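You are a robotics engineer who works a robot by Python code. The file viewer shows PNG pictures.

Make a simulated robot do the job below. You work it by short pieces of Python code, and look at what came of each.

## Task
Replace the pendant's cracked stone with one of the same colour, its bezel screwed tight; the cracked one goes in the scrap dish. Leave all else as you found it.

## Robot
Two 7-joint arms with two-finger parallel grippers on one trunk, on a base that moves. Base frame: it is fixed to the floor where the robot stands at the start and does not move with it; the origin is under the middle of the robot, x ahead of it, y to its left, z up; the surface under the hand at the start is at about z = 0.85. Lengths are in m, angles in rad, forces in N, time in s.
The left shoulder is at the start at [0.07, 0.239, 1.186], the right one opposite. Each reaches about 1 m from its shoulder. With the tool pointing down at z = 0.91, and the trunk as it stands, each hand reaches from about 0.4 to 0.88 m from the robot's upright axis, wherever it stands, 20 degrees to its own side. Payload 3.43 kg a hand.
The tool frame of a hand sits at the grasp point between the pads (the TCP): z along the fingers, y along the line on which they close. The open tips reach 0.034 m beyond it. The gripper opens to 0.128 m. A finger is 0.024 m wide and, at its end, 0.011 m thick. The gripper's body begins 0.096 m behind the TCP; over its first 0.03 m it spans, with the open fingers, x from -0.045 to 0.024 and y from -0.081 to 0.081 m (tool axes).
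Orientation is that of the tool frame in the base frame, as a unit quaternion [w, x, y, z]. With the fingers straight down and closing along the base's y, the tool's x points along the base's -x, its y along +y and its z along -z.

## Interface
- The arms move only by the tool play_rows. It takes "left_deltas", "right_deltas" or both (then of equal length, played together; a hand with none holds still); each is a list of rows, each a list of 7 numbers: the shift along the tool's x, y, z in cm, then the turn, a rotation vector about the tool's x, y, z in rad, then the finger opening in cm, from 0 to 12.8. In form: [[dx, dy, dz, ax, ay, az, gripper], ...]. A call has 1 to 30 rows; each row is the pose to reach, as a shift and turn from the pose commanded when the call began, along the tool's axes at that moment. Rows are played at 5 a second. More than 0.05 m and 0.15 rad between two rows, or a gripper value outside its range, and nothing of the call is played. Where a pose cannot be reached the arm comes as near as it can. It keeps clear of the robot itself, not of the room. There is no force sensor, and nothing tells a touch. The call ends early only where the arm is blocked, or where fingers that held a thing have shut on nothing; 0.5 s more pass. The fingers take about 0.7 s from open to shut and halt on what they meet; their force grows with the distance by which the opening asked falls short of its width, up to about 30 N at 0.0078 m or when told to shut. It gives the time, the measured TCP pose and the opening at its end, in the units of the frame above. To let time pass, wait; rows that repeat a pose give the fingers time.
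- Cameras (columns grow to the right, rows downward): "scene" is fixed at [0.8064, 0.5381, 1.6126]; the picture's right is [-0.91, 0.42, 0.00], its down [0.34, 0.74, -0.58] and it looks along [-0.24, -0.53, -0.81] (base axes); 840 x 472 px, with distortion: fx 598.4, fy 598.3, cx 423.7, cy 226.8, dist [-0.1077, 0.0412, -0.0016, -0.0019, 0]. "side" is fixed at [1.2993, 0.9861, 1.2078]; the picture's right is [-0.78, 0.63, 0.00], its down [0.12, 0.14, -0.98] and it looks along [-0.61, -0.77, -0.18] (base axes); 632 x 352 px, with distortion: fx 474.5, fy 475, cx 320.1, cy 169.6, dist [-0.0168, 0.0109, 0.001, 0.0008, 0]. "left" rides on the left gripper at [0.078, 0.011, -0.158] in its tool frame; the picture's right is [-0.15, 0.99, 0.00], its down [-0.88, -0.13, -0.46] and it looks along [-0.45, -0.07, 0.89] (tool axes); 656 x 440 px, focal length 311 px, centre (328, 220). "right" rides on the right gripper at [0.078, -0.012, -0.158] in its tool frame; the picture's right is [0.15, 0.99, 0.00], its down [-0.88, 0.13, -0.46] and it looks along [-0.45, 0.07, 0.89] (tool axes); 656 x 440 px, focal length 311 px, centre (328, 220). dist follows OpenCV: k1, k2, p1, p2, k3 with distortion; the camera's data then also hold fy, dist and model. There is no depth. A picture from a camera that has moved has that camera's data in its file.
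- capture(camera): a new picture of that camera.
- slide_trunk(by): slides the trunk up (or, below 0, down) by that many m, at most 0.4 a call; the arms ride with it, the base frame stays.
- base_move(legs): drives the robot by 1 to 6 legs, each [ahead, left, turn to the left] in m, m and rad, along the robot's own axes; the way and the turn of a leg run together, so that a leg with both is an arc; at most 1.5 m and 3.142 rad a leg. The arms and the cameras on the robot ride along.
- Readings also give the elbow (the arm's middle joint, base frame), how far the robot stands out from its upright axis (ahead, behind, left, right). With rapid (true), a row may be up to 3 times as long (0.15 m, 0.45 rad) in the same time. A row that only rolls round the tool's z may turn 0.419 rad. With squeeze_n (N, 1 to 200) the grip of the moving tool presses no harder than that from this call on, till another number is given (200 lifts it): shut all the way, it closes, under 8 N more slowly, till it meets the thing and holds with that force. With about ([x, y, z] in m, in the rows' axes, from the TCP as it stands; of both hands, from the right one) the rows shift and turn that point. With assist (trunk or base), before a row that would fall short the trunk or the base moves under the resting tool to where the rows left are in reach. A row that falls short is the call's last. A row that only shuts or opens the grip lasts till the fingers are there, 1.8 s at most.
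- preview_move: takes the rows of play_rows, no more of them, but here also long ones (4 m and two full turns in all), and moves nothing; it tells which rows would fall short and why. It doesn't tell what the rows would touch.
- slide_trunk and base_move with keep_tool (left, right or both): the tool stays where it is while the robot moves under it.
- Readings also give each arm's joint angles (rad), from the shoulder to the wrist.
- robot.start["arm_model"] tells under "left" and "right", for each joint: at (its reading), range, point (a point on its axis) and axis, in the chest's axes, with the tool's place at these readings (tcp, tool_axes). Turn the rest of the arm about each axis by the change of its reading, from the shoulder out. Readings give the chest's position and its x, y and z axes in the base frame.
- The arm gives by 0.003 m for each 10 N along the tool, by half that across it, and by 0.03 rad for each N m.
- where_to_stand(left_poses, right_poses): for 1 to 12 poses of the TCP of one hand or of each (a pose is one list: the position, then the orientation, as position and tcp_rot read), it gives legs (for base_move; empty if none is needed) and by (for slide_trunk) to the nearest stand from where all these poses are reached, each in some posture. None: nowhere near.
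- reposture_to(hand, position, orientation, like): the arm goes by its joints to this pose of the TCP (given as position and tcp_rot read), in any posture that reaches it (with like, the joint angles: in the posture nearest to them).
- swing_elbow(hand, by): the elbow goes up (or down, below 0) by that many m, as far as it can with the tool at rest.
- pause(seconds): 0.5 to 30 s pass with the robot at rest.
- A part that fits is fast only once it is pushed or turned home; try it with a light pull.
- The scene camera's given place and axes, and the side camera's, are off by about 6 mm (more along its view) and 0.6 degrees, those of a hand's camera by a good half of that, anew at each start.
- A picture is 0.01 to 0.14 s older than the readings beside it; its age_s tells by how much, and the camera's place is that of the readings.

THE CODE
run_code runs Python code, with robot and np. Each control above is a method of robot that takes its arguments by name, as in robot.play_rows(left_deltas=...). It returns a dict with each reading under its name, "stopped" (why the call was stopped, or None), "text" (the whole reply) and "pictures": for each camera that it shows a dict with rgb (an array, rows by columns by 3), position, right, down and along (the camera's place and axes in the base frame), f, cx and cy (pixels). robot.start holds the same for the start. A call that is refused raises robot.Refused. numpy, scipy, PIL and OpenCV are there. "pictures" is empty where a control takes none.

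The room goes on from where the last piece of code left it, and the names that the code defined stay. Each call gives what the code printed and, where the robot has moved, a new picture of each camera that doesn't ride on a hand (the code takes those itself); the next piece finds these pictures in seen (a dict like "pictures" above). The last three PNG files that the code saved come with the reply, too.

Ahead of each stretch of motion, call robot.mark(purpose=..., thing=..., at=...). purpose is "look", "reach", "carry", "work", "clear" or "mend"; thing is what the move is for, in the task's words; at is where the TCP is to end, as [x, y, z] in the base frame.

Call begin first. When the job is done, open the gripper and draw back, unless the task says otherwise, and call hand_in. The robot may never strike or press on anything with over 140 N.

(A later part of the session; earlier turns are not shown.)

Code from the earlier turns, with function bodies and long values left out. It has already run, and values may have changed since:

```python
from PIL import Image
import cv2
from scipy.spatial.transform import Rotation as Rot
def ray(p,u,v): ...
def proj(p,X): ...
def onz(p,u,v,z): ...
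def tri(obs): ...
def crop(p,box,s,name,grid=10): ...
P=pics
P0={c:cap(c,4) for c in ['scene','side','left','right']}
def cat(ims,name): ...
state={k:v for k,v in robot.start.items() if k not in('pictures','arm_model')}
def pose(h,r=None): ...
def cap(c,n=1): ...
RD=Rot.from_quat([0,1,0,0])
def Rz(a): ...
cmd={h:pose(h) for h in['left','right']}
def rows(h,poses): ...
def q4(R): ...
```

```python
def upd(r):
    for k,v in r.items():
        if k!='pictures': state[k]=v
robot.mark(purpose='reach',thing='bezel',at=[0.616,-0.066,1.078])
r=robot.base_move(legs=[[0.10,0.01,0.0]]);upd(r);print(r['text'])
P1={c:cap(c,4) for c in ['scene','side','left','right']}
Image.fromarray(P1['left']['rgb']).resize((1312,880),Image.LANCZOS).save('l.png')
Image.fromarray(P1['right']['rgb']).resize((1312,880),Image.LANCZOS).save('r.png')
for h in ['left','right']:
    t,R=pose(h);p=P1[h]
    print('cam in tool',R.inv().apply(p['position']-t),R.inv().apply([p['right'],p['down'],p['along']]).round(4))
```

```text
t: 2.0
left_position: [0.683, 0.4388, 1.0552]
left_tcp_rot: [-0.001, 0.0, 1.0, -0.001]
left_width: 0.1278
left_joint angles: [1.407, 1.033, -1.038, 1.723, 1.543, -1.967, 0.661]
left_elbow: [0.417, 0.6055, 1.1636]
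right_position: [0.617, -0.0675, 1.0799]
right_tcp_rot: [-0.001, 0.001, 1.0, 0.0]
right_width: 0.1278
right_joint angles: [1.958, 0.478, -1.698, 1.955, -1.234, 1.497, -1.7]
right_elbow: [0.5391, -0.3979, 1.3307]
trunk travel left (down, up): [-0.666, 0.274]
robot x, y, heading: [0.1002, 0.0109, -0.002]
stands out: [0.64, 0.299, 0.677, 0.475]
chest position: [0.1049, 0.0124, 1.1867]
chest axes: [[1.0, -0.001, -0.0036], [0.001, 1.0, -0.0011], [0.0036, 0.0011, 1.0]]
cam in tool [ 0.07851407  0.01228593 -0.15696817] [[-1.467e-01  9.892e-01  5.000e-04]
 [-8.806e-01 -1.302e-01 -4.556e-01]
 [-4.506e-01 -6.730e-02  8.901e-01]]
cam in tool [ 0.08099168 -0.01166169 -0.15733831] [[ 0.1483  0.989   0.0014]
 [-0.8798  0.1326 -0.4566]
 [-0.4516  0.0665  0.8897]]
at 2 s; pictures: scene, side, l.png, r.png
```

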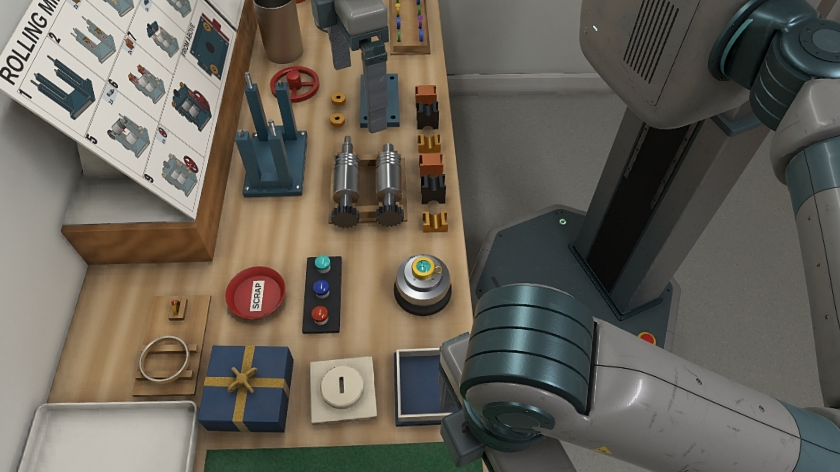

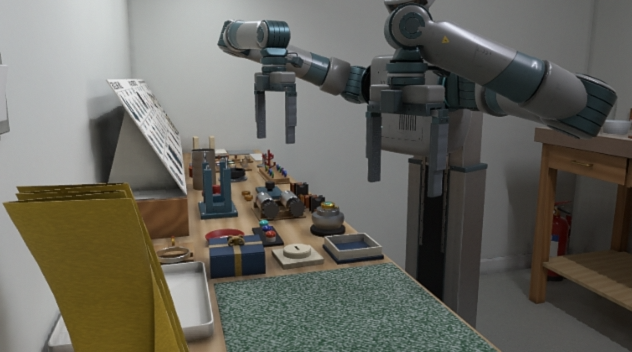

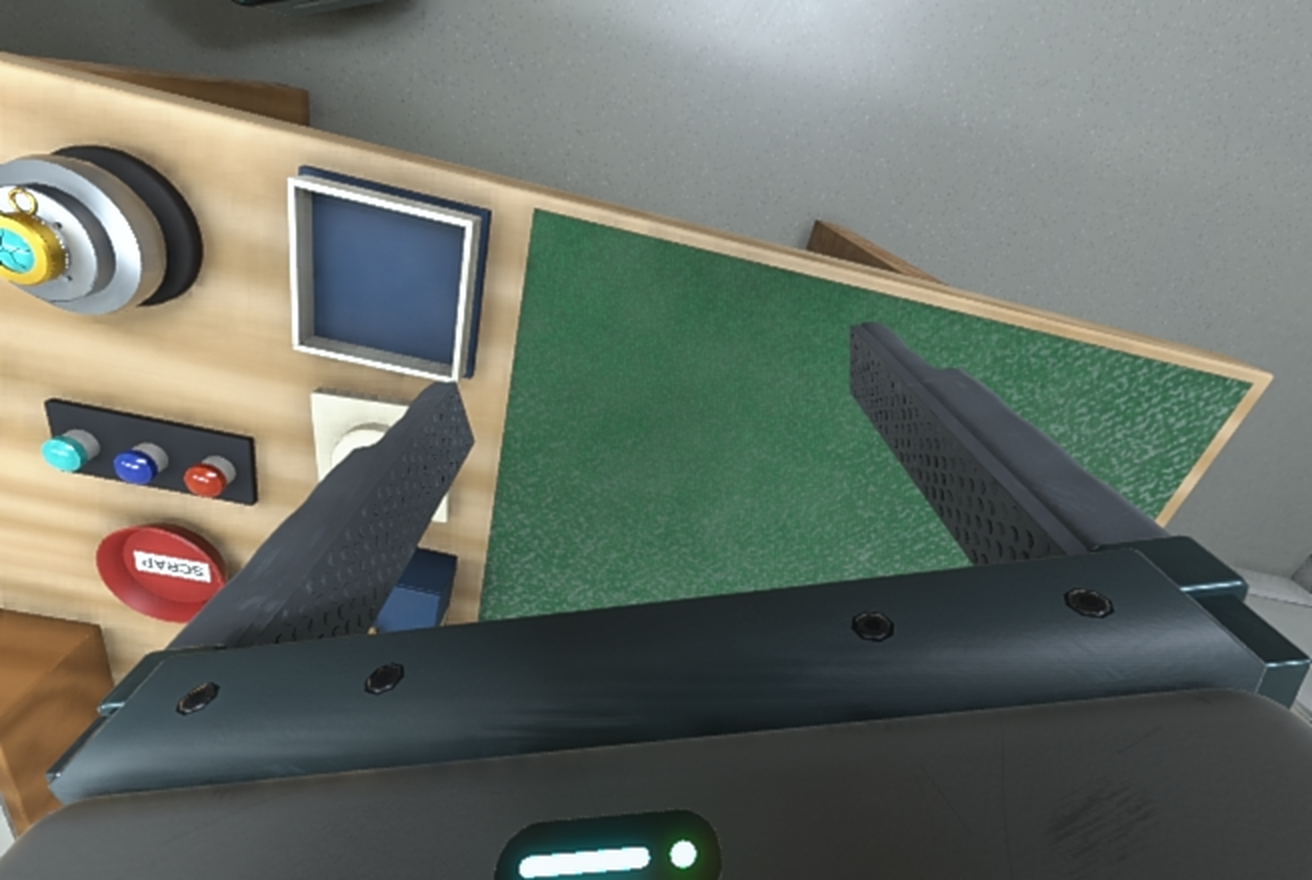

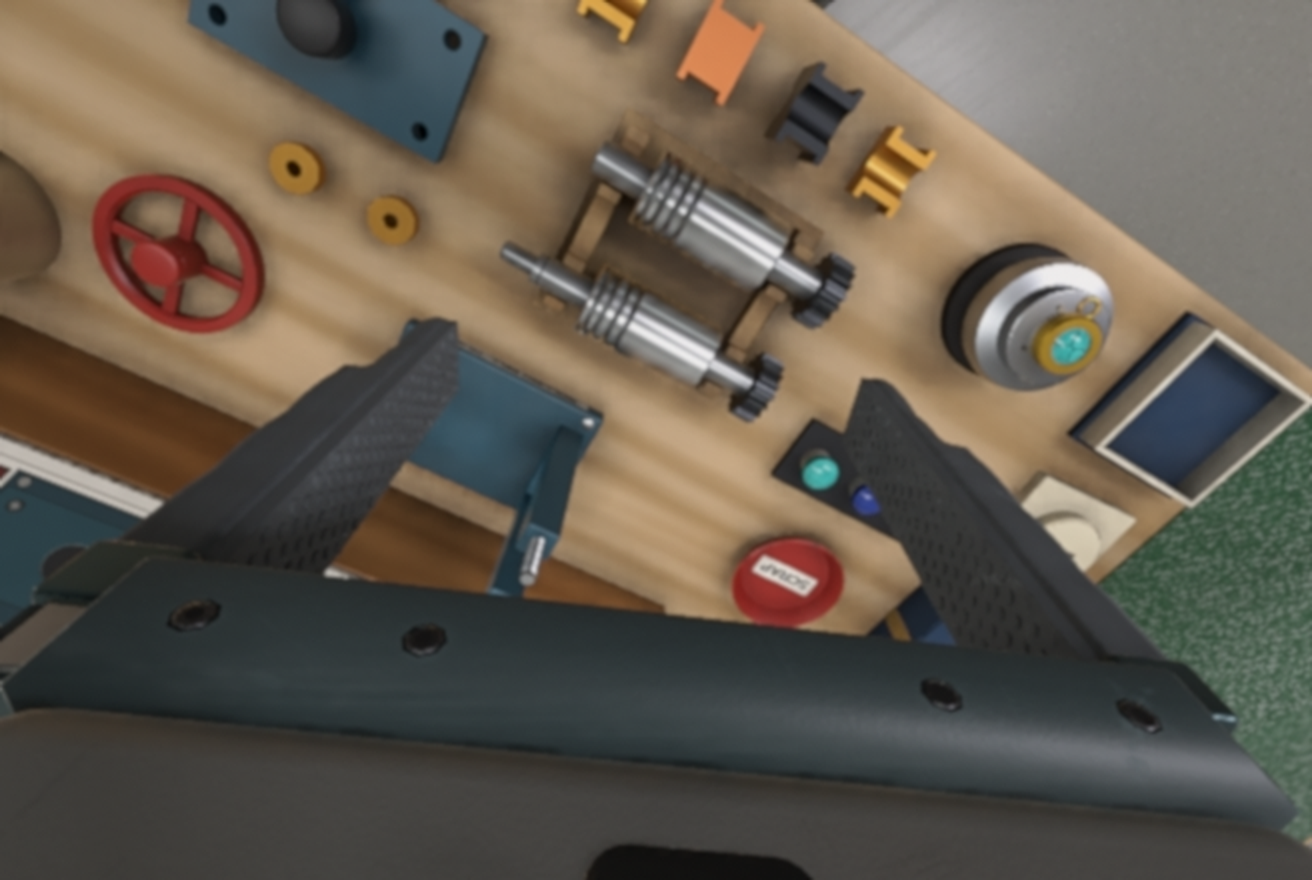

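```python
# commanded pose bookkeeping: position, yaw, opening
C={'left':dict(p=np.array([0.6832,0.4390,1.054]),a=0.0,g=0.128),'right':dict(p=np.array([0.6163,-0.067,1.0793]),a=0.0,g=0.128)}
def mkrows(h,seq):
    c=C[h];R=Rz(c['a']);out=[]
    for p,a,g in seq:
        out.append([*map(float,R.inv().apply(np.array(p)-c['p'])*100),0.0,0.0,float(-(a-c['a'])),float(min(12.8,max(0,g*100)))])
    return out
def line(h,p=None,a=None,g=None,n=None,frm=None,step=0.03,da=0.145):
    c=frm or (C[h]['p'],C[h]['a'],C[h]['g'])
    p0,a0,g0=np.array(c[0]),c[1],c[2]
    p=p0 if p is None else np.array(p,float);a=a0 if a is None else a;g=g0 if g is None else g
    n=n or int(max(1,np.ceil(np.linalg.norm(p-p0)/step),np.ceil(abs(a-a0)/da)))
    return [(p0+(p-p0)*k/n,a0+(a-a0)*k/n,g0+(g-g0)*k/n) for k in range(1,n+1)]
LOG=[]
def yaw_of(R):
    x=(R*RD.inv()).apply([1,0,0]);return np.arctan2(x[1],x[0])
def wrap(a): return (a+np.pi)%(2*np.pi)-np.pi
def play(quiet=False,**kw):
    seqs={h:kw.pop(h) for h in('left','right') if h in kw}
    r=robot.play_rows(**{h+'_deltas':mkrows(h,s) for h,s in seqs.items()},**kw);upd(r)
    for h,s in seqs.items():
        C[h]=dict(p=np.array(s[-1][0],float),a=s[-1][1],g=s[-1][2])
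        t,R=pose(h)
        print(h,'t',r['t'],'cmd',C[h]['p'].round(4),round(C[h]['a'],3),'err mm',((t-C[h]['p'])*1000).round(1),'rot err',(R*Rz(C[h]['a']).inv()).as_rotvec().round(3),'w',r[h+'_width'],'q',r[h+'_joint angles'],'trunk',r['trunk travel left (down, up)'])
    if r['stopped']: print('STOPPED',r['text'])
    LOG.append(({h:dict(C[h]) for h in C},dict(state)))
    return r
def cap(c,n=4):
    rs=[robot.capture(camera=c) for _ in range(n)]
    p=dict(rs[-1]['pictures'][c]); p['rgb']=np.mean([r['pictures'][c]['rgb'].astype(float) for r in rs],0).round().astype(np.uint8)
    p['r']=dict(state); p['cam']=c; p['C']={h:dict(C[h]) for h in C}
    return p
def full(p,name): Image.fromarray(p['rgb']).resize((p['rgb'].shape[1]*2,p['rgb'].shape[0]*2),Image.LANCZOS).save(name)
for c in P1:P1[c]['C']={h:dict(C[h]) for h in C}
print(tri([(P1['right'],535,172.5),(P0['left'],71,220),(P1['left'],5,125)]))
robot.mark(purpose='reach',thing='bezel',at=[0.613,0.153,0.95])
r=play(right=line('right',[0.614,0.105,1.055],-1.55,0.095));print(r['text'])
R2=cap('right');full(R2,'r.png')
```

```text
(array([0.61058127, 0.15270766, 0.92118307]), [np.float64(0.0024), np.float64(0.0004), np.float64(0.0021)])
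right t 4.7 cmd [0.614 0.105 1.055] -1.55 err mm [-0.1 -1.1 -0.3] rot err [-0.001 -0.001 -0.001] w 0.095 q [2.046, 0.054, -1.859, 1.693, -1.119, 1.283, -0.089] trunk [-0.666, 0.274]
t: 4.7
left_position: [0.6834, 0.4383, 1.0532]
left_tcp_rot: [-0.001, 0.0, 1.0, -0.001]
left_width: 0.1278
left_joint angles: [1.407, 1.031, -1.038, 1.723, 1.543, -1.969, 0.663]
left_elbow: [0.4138, 0.6009, 1.1641]
right_position: [0.6139, 0.1039, 1.0547]
right_tcp_rot: [0.001, 0.7, 0.714, 0.0]
right_width: 0.095
right_joint angles: [2.046, 0.054, -1.859, 1.693, -1.119, 1.283, -0.089]
right_elbow: [0.5566, -0.2233, 1.3739]
right joints allow a turn about the tool's z of: [3.491, -2.967]
trunk travel left (down, up): [-0.666, 0.274]
robot x, y, heading: [0.1001, 0.0109, -0.002]
stands out: [0.641, 0.299, 0.678, 0.307]
chest position: [0.104, 0.012, 1.1844]
chest axes: [[1.0, -0.001, -0.004], [0.001, 1.0, -0.002], [0.004, 0.002, 1.0]]
at 5 s; pictures: scene, side, r.png
```

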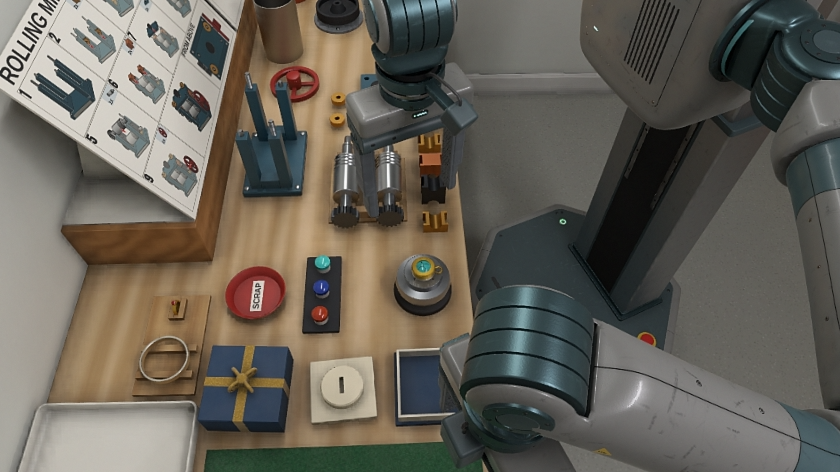

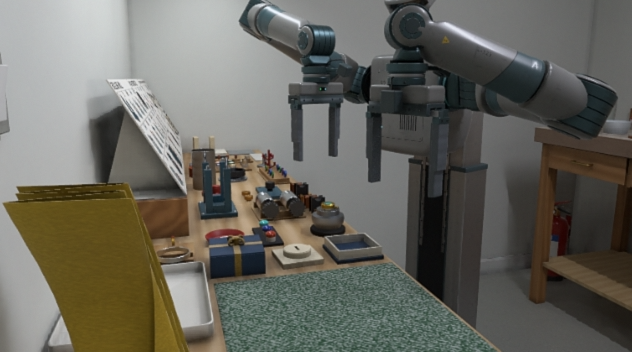

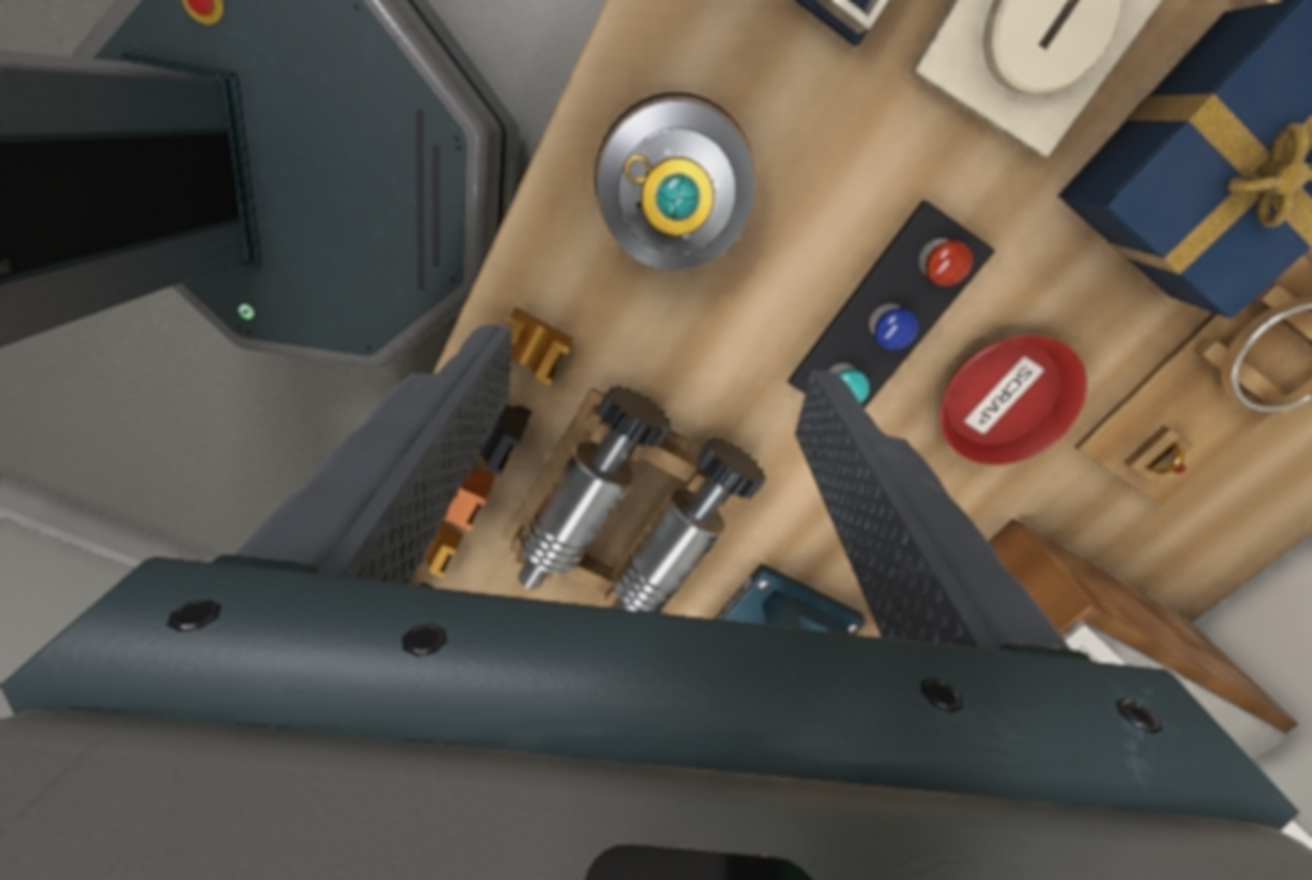

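```python
print(tri([(P1['right'],535,172.5),(R2,339,98.5)]))
r=play(right=line('right',[0.612,0.152,1.01],-3.0,0.07));print(r['text'])
R3=cap('right');full(R3,'r.png')
S3=cap('scene');D3=cap('side')
```

```text
(array([0.61242654, 0.15556808, 0.9164594 ]), [np.float64(0.0033), np.float64(0.0033)])
right t 7.9 cmd [0.612 0.152 1.01 ] -3.0 err mm [-0.5 -2.   0.2] rot err [-0.004  0.002  0.005] w 0.0702 q [2.159, -0.136, -2.101, 1.613, -0.913, 1.037, 1.253] trunk [-0.666, 0.274]
t: 7.9
left_position: [0.6835, 0.4384, 1.0532]
left_tcp_rot: [-0.001, 0.0, 1.0, -0.001]
left_width: 0.1278
left_joint angles: [1.408, 1.03, -1.038, 1.721, 1.543, -1.97, 0.663]
left_elbow: [0.4138, 0.6009, 1.1641]
right_position: [0.6115, 0.15, 1.0102]
right_tcp_rot: [0.002, 0.997, 0.073, -0.001]
right_width: 0.0702
right_joint angles: [2.159, -0.136, -2.101, 1.613, -0.913, 1.037, 1.253]
right_elbow: [0.5293, -0.1453, 1.4049]
right joints allow a turn about the tool's z of: [1.396, -4.363]
trunk travel left (down, up): [-0.666, 0.274]
robot x, y, heading: [0.1001, 0.0109, -0.002]
stands out: [0.641, 0.299, 0.678, 0.304]
chest position: [0.1051, 0.0128, 1.1837]
chest axes: [[1.0, -0.001, -0.004], [0.001, 1.0, -0.0022], [0.004, 0.0022, 1.0]]
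at 8 s; pictures: scene, side, r.png
```

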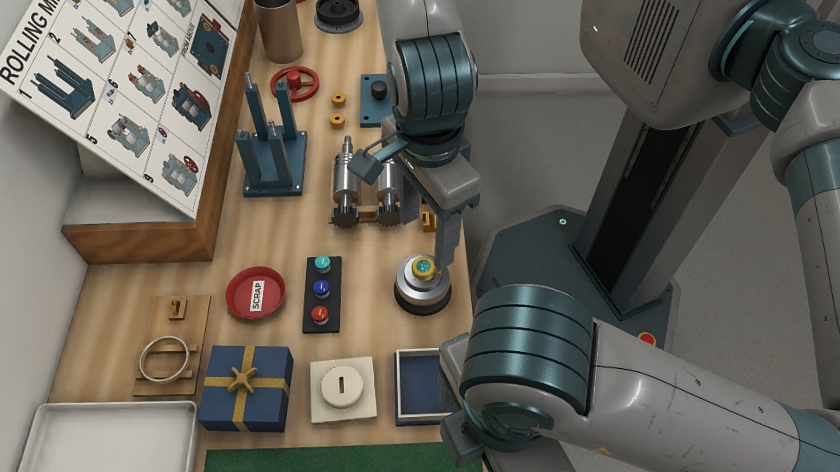

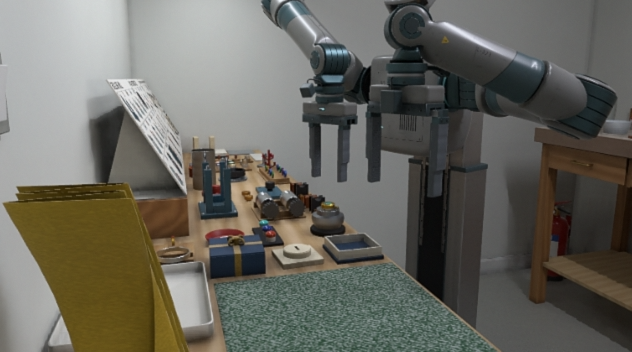

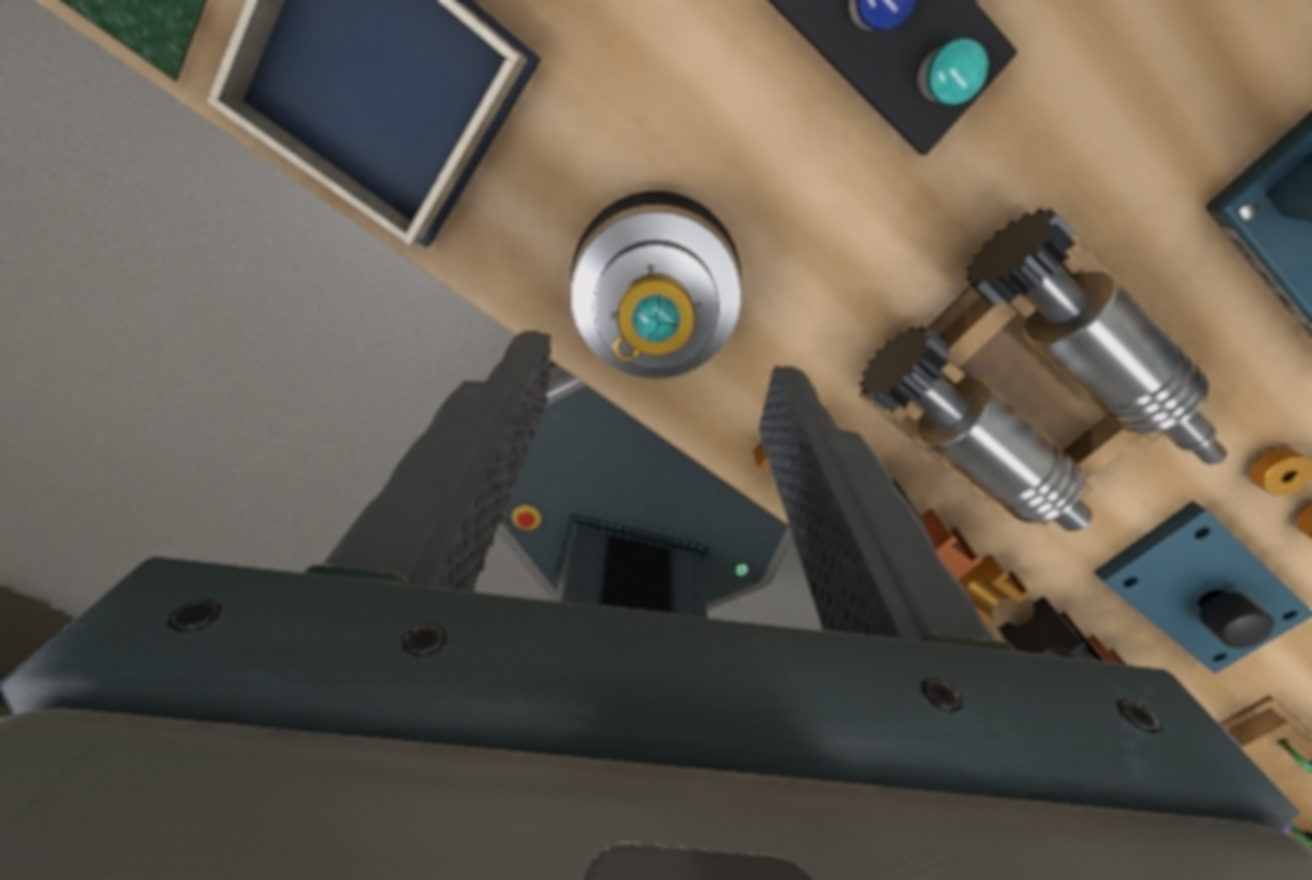

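```python
print(tri([(P1['right'],535,172.5),(R2,339,98.5),(R3,328,159)]))
r=play(right=line('right',[0.612,0.154,0.970],-4.35,0.046));print(r['text'])
R4=cap('right');full(R4,'r.png')
S4=cap('scene');D4=cap('side');L4=cap('left')
cat([crop(R4,(270,120,390,240),7,None),crop(L4,(0,60,110,180),7,None)],'a.png')
cat([crop(S4,(380,210,470,320),7,None),crop(D4,(295,160,365,240),10,None)],'b.png')
```

```text
(array([0.61329715, 0.15372992, 0.91698707]), [np.float64(0.0046), np.float64(0.0026), np.float64(0.0036)])
right t 10.8 cmd [0.612 0.154 0.97 ] -4.35 err mm [-2.1 -2.   2.3] rot err [-0.007  0.    -0.003] w 0.0449 q [2.173, -0.211, -2.225, 1.618, -0.84, 0.902, 2.566] trunk [-0.666, 0.274]
t: 10.8
left_position: [0.6836, 0.4385, 1.0531]
left_tcp_rot: [-0.001, 0.0, 1.0, -0.001]
left_width: 0.1278
left_joint angles: [1.408, 1.03, -1.038, 1.721, 1.543, -1.97, 0.663]
left_elbow: [0.4138, 0.6009, 1.1641]
right_position: [0.6099, 0.152, 0.9723]
right_tcp_rot: [0.003, 0.822, -0.569, 0.002]
right_width: 0.0449
right_joint angles: [2.173, -0.211, -2.225, 1.618, -0.84, 0.902, 2.566]
right_elbow: [0.5221, -0.115, 1.4064]
right joints allow a turn about the tool's z of: [0.524, -5.76]
trunk travel left (down, up): [-0.666, 0.274]
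robot x, y, heading: [0.1001, 0.0109, -0.002]
stands out: [0.641, 0.299, 0.678, 0.308]
chest position: [0.1051, 0.013, 1.1838]
chest axes: [[1.0, -0.001, -0.004], [0.001, 1.0, -0.0024], [0.004, 0.0024, 1.0]]
at 11 s; pictures: scene, side, r.png, a.png, b.png
```

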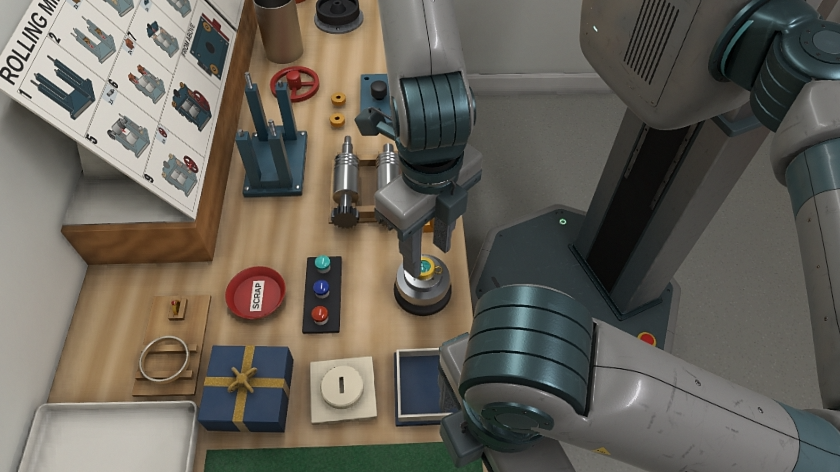

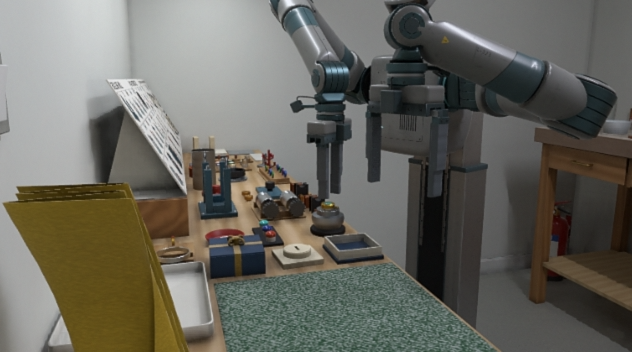

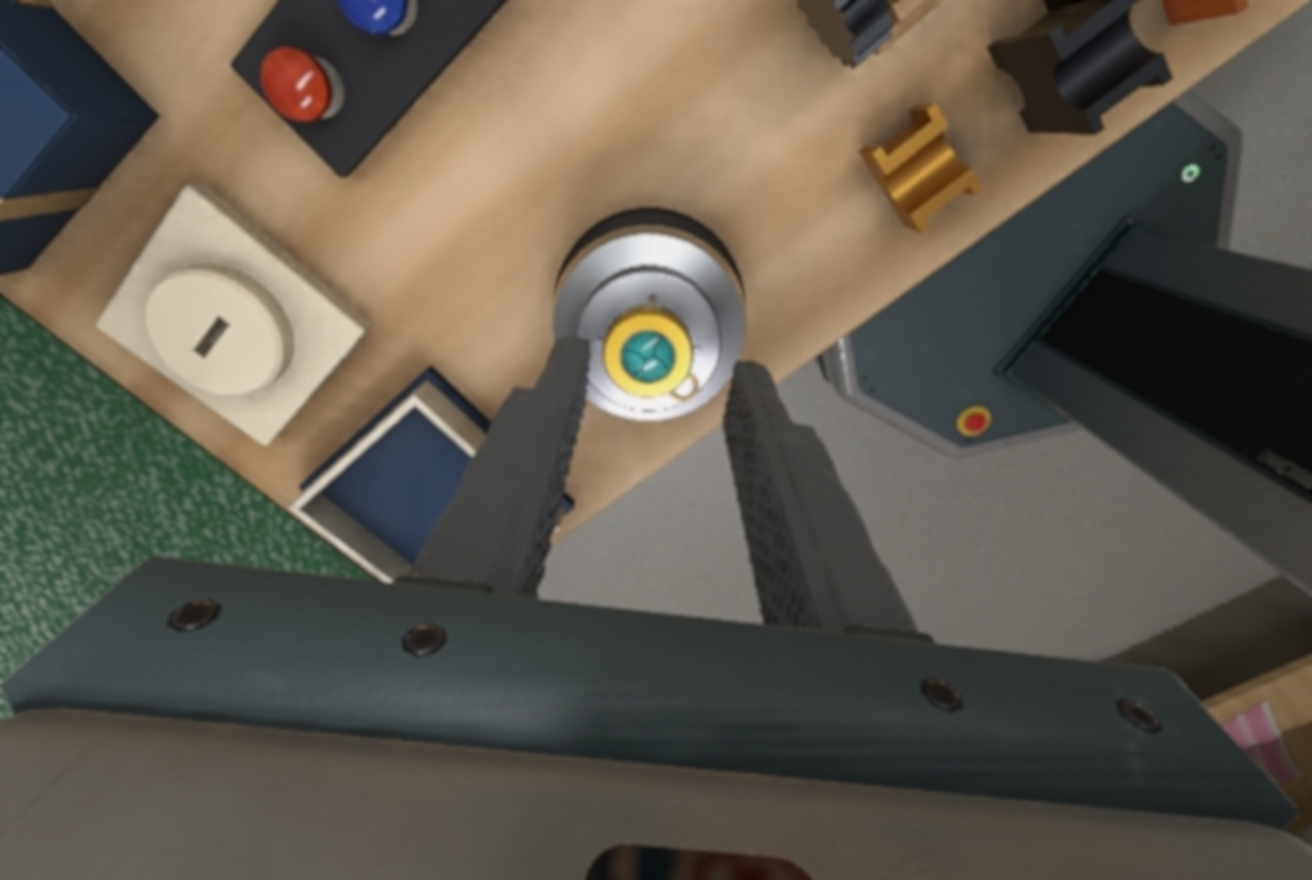

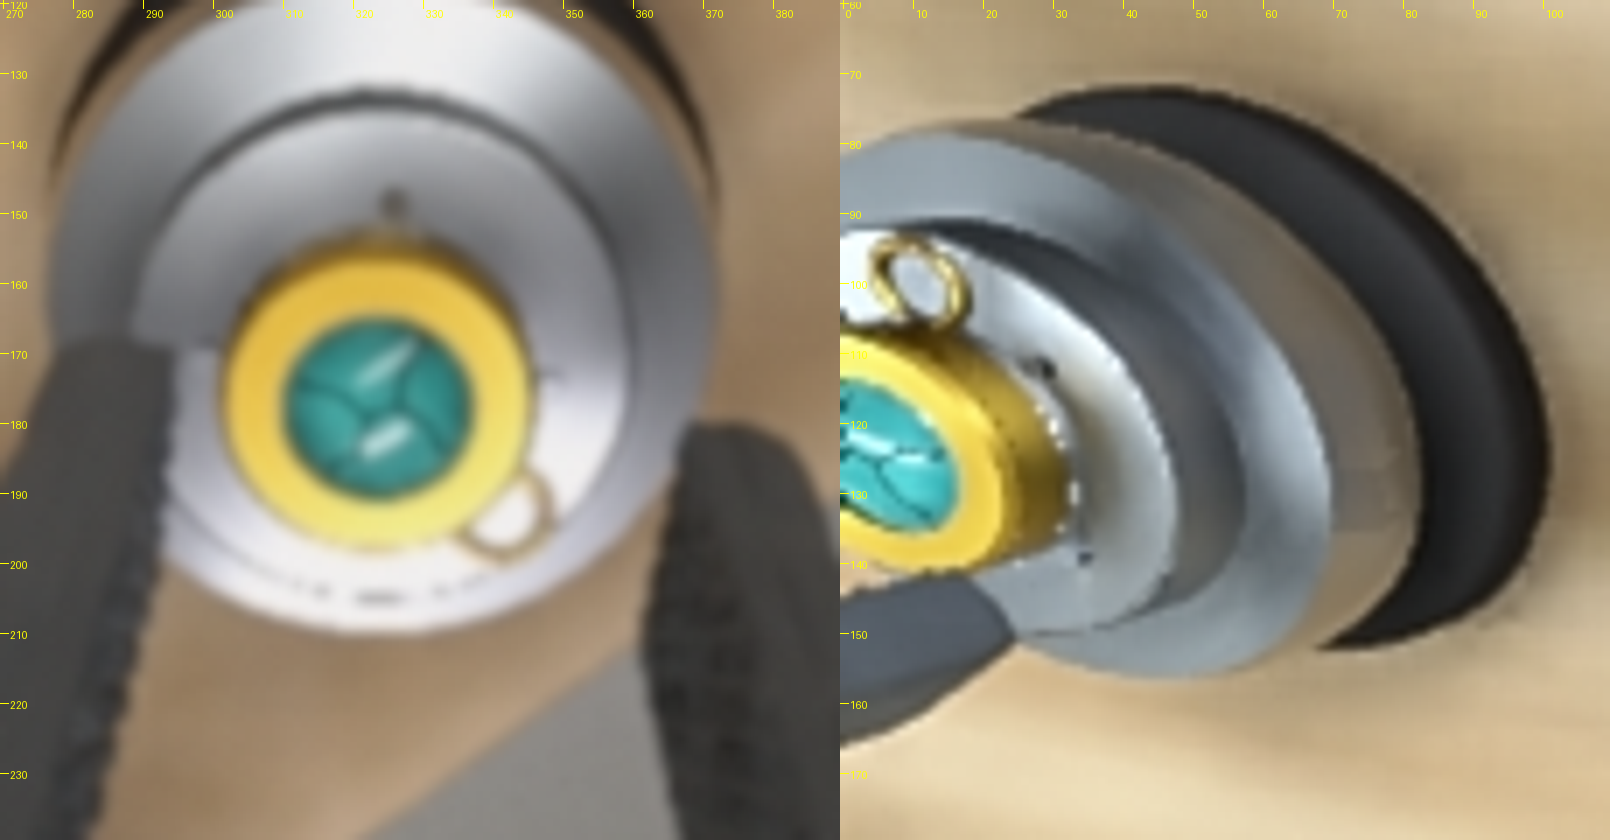

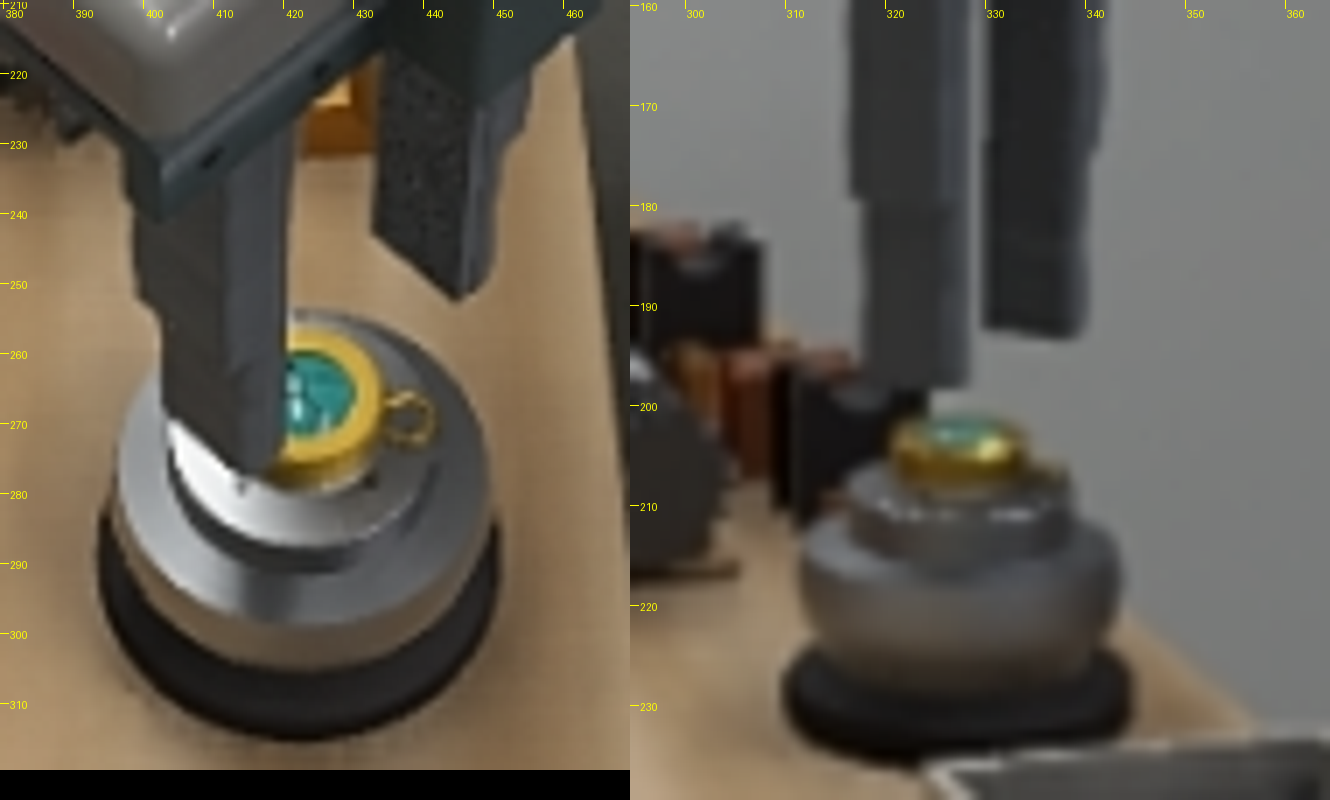

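```python
from scipy.ndimage import map_coordinates, gaussian_filter1d
from scipy.optimize import least_squares
def radial_edges(img,c,r0,r1,sign=1,n=48,angs=None):
    pts=[]
    for a in (angs if angs is not None else np.linspace(0,2*np.pi,n,endpoint=False)):
        rr=np.arange(r0,r1,0.1);u=c[0]+rr*np.cos(a);v=c[1]+rr*np.sin(a)
        if u.min()<0: continue
        pr=map_coordinates(img,[v,u],order=3,mode='nearest');g=sign*gaussian_filter1d(pr,5,order=1)
        k=g.argmax()
        if 2<k<len(rr)-3: pts.append((u[k],v[k]))
    return np.array(pts)
def ch(p,w): return p['rgb'].astype(float)@np.array(w,float)
from PIL import ImageDraw
def show(p,c,half,s,ptsl=(),cols=('red','white','blue','magenta')):
    box=(int(c[0]-half),int(c[1]-half),int(c[0]+half),int(c[1]+half))
    im=crop(p,box,s,None);d=ImageDraw.Draw(im)
    for pts,col in zip(ptsl,cols):
        for u,v in pts:
            x=(u-box[0]+.5)*s;y=(v-box[1]+.5)*s;d.ellipse([x-1.2,y-1.2,x+1.2,y+1.2],fill=col)
    return im
V={'R0':P0['right'],'R1':P1['right'],'R2':R2,'R3':R3,'R4':R4,'L0':P0['left'],'L1':P1['left'],'S':P0['scene'],'D':P0['side']}
inner={}
for k,c,r0,r1 in[('R1',(535,172.5),5,15),('R2',(339,98.5),6,15),('R3',(328,159),7,15),('R4',(323.5,178),9,18),('L0',(71,220),5,14),('S',(422.9,265.6),4,10)]:
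    inner[k]=radial_edges(ch(V[k],[1,0,-1]),c,r0,r1)
    print(k,cv2.fitEllipse(inner[k].astype(np.float32)))
cat([show(V[k],inner[k].mean(0),26,8,[inner[k]]) for k in['R1','R2','R3','R4']],'a.png')
cat([show(R2,(250,180),25,10),show(R2,(405,200),25,10),show(R3,(272,183),25,10)],'b.png')
cat([show(R3,(386,198),25,10),show(R4,(290,185),25,10),show(R4,(366,195),25,10)],'c.png')
```

```text
R1 ((535.0904541015625, 172.6767120361328), (15.603973388671875, 21.504558563232422), 52.402976989746094)
R2 ((338.3683776855469, 98.04179382324219), (21.74051284790039, 23.038448333740234), 3.002342700958252)
R3 ((327.5472717285156, 158.71795654296875), (23.359874725341797, 24.000017166137695), 79.22063446044922)
R4 ((323.4952697753906, 177.6686248779297), (25.544004440307617, 27.016782760620117), 95.51148986816406)
L0 ((71.20614624023438, 220.23402404785156), (13.88510799407959, 21.39438819885254), 122.5748062133789)
S ((423.0045166015625, 265.9361572265625), (11.986724853515625, 14.082420349121094), 92.31664276123047)
at 11 s; pictures: a.png, b.png, c.png
```

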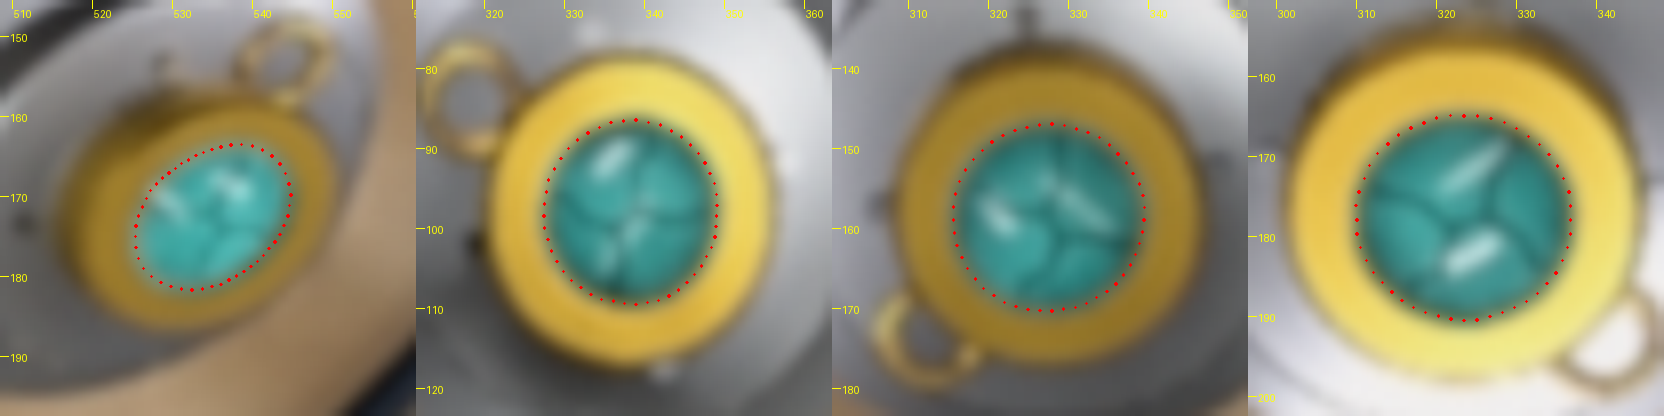

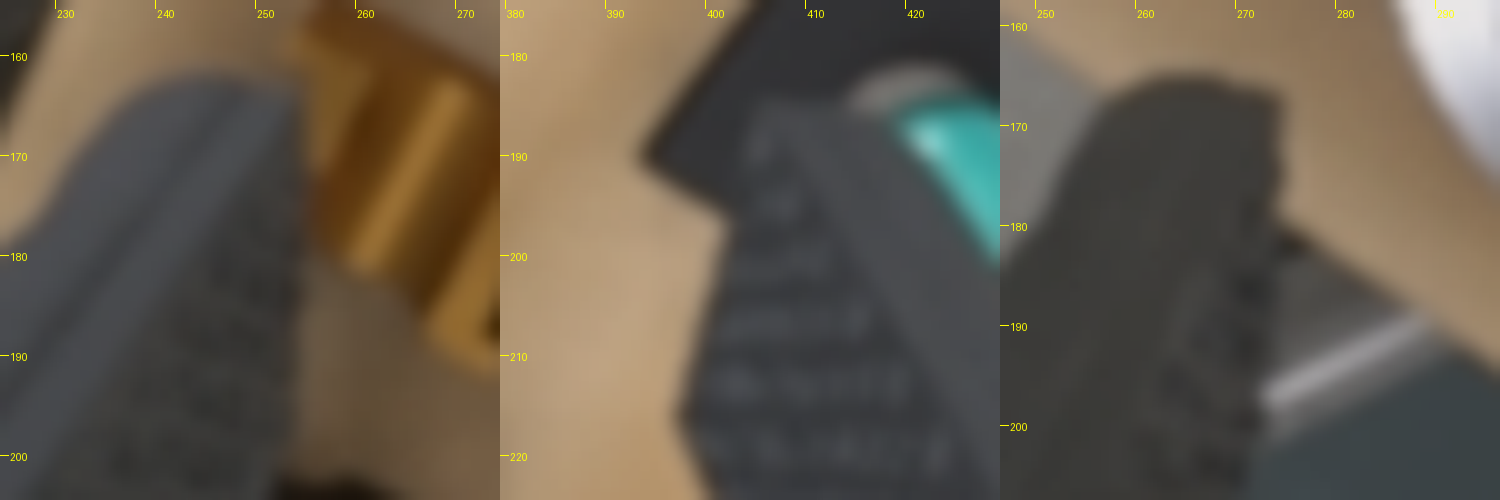

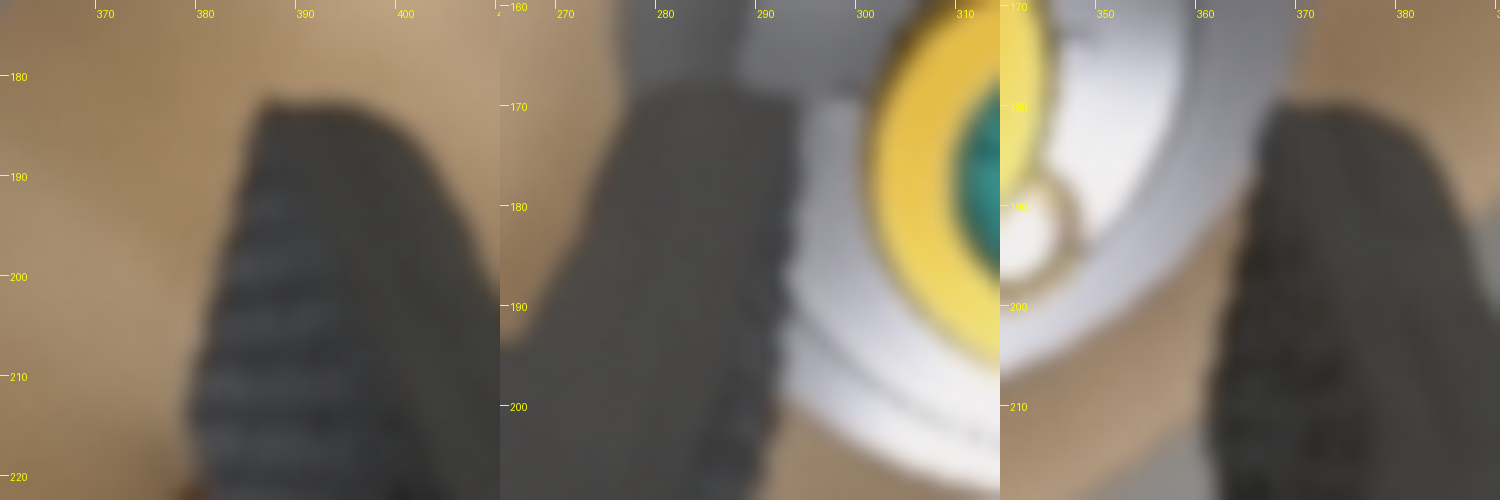

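```python
def camR(p): 
    U,_,Vt=np.linalg.svd(np.array([p['right'],p['down'],p['along']]).T);return Rot.from_matrix(U@Vt)
def orth(M):
    U,_,Vt=np.linalg.svd(np.array(M).T);return Rot.from_matrix(U@Vt)
NOM={'right':(np.array([0.078,-0.0116,-0.158]),orth([[0.147,0.9891,0],[-0.8803,0.1308,-0.456],[-0.451,0.067,0.89]])),
     'left':(np.array([0.078,0.0114,-0.158]),orth([[-0.146,0.9893,0],[-0.8805,-0.130,-0.456],[-0.451,-0.0666,0.89]]))}
def toolobs(p,h):
    t,R=pose(h,p['r'])
    if p['cam']==h:
        R2_=camR(p)*NOM[h][1].inv();t2=p['position']-R2_.apply(NOM[h][0])
        return (t+t2)/2,Rot.concatenate([R,R2_]).mean()
    return t,R
for k in V:
    if k[0] in'RL':
        p=V[k];h=p['cam'];t,R=pose(h,p['r']);t2,R2_=toolobs(p,h);print(k,((t2-t)*2000).round(1),((R2_*R.inv()).as_rotvec()*2).round(4))
def h2(u,v): return (u/2-.25,v/2-.25)
PTS={
'bz':{'R1':(535.09,172.68),'R2':(338.37,98.04),'R3':(327.55,158.72),'R4':(323.5,177.67),'L0':(71.2,220.23),'S':(423.0,265.94),'D':(327.2,202.9)},
'B1':{'L1':h2(288,179),'L0':h2(375,363),'R1':h2(1216,329),'R0':h2(1146,472),'R3':h2(411,243),'S':(466,347)},
'B2':{'L1':h2(294,349),'R1':h2(1092,451),'R3':h2(526,56),'R4':h2(417,391),'S':(395,350),'D':(323.8,236)},
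'B3':{'L1':h2(459,382),'L0':h2(516,524),'R1':h2(1189,507),'R0':h2(1132,617),'R4':h2(291,508),'S':(397,420),'D':(338,250.8)},
'B4':{'L1':h2(478,214),'L0':h2(537,396),'R0':h2(1235,532),'R3':h2(210,102),'S':(473,417)},
}
def blob(p,uv,rad):
    g=p['rgb'].astype(float).mean(2);c=np.array(uv,float)
    for _ in range(5):
        vv,uu=np.mgrid[int(c[1]-rad-1):int(c[1]+rad+2),int(c[0]-rad-1):int(c[0]+rad+2)]
        m=(np.hypot(uu-c[0],vv-c[1])<=rad)&(uu<g.shape[1])&(vv>=0)
        val=g[vv[m],uu[m]];th=(val.min()+np.percentile(val,80))/2;w=np.clip(th-val,0,None)
        c=np.array([(w*uu[m]).sum(),(w*vv[m]).sum()])/w.sum()
    return tuple(c)
BL={'slot':({'L0':h2(436,593),'R4':h2(212,337),'S':(342,385),'D':(296.3,247.5)},13),
'nut2':({'R0':h2(328,344),'R1':h2(294,168),'R3':h2(1290,476),'S':(338,98)},4),
'nut1':({'R1':h2(390,220),'S':(337,119)},4),
'h1':({'R0':h2(470,243),'R1':h2(452,40),'R3':h2(1131,582),'S':(393,121)},4),
'h2':({'R1':h2(419,131),'R3':h2(1202,533),'S':(365,122)},4),
'h3':({'R0':h2(286,144),'R3':h2(1219,657),'S':(392,77)},4),
'h4':({'R0':h2(265,224),'R1':h2(217,14),'R3':h2(1290,614),'S':(366,78)},4)}
for n,(o,rad) in BL.items():
    PTS[n]={k:blob(V[k],uv,(5 if (k=='D') else rad)) for k,uv in o.items()}
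# finger corners seen by the hand's own camera: (hand,width,side,front/back,u,v)
FC=[('right',.1278,-1,1,228.3,160.3),('right',.1278,-1,-1,228.5,194.7),('right',.1278,1,1,430.2,188.6),('right',.1278,1,-1,420.7,219.5),
('right',.095,-1,1,255,163.7),('right',.095,1,1,405.2,184.3),('right',.095,1,-1,397,216.3),
('right',.0702,-1,1,275,166.6),('right',.0702,1,1,386.3,182),('right',.0702,1,-1,378.8,213.5),
('right',.0449,-1,1,294.6,169),('right',.0449,1,1,367,179.4),('right',.0449,1,-1,360.5,211),
('left',.1278,-1,1,227.5,190.3),('left',.1278,-1,-1,237,221),('left',.1278,1,1,424.3,162),('left',.1278,1,-1,424.5,196)]
# finger corners seen from other views: (view, toolview, side, fb, u, v)
FX=[]
def corner(w,s,f): return np.array([f*0.012,s*w/2,0.034])
for vk,uvs in[('S',[(432.8,243),(444.5,252.5)]),('D',[(329.7,192.3),(337.5,193.3)])]:
    t,R=toolobs(R4,'right')
    print(vk,[(s,f,proj(V[vk],t+R.apply(corner(.0449,s,f)))[0].round(1)) for s in(-1,1) for f in(-1,1)])
```

```text
R0 [-0.4 -0.2 -0.2] [-0.0003 -0.0004 -0.0008]
R1 [-2.9 -0.2 -0.6] [-0.0013 -0.0008  0.0013]
R2 [-0.4  1.1 -0.4] [ 0.0021 -0.0023 -0.0014]
R3 [-1.7 -0.7  2.2] [ 0.0019  0.     -0.0025]
R4 [-0.7  0.6 -0.2] [ 0.0006  0.0021 -0.0024]
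L0 [-1.9 -0.  -0.2] [0.0014 0.0004 0.0007]
L1 [-0.6  0.8 -1.1] [-0.0005  0.0005 -0.0006]
S [(-1, -1, array([430.8, 271. ])), (-1, 1, array([417.9, 260.2])), (1, -1, array([454. , 250.6])), (1, 1, array([441.2, 240.2]))]
D [(-1, -1, array([326.7, 200.3])), (-1, 1, array([317.7, 199. ])), (1, -1, array([336.2, 196.2])), (1, 1, array([327.4, 195. ]))]
at 11 s; pictures: none, as the robot has not moved
```

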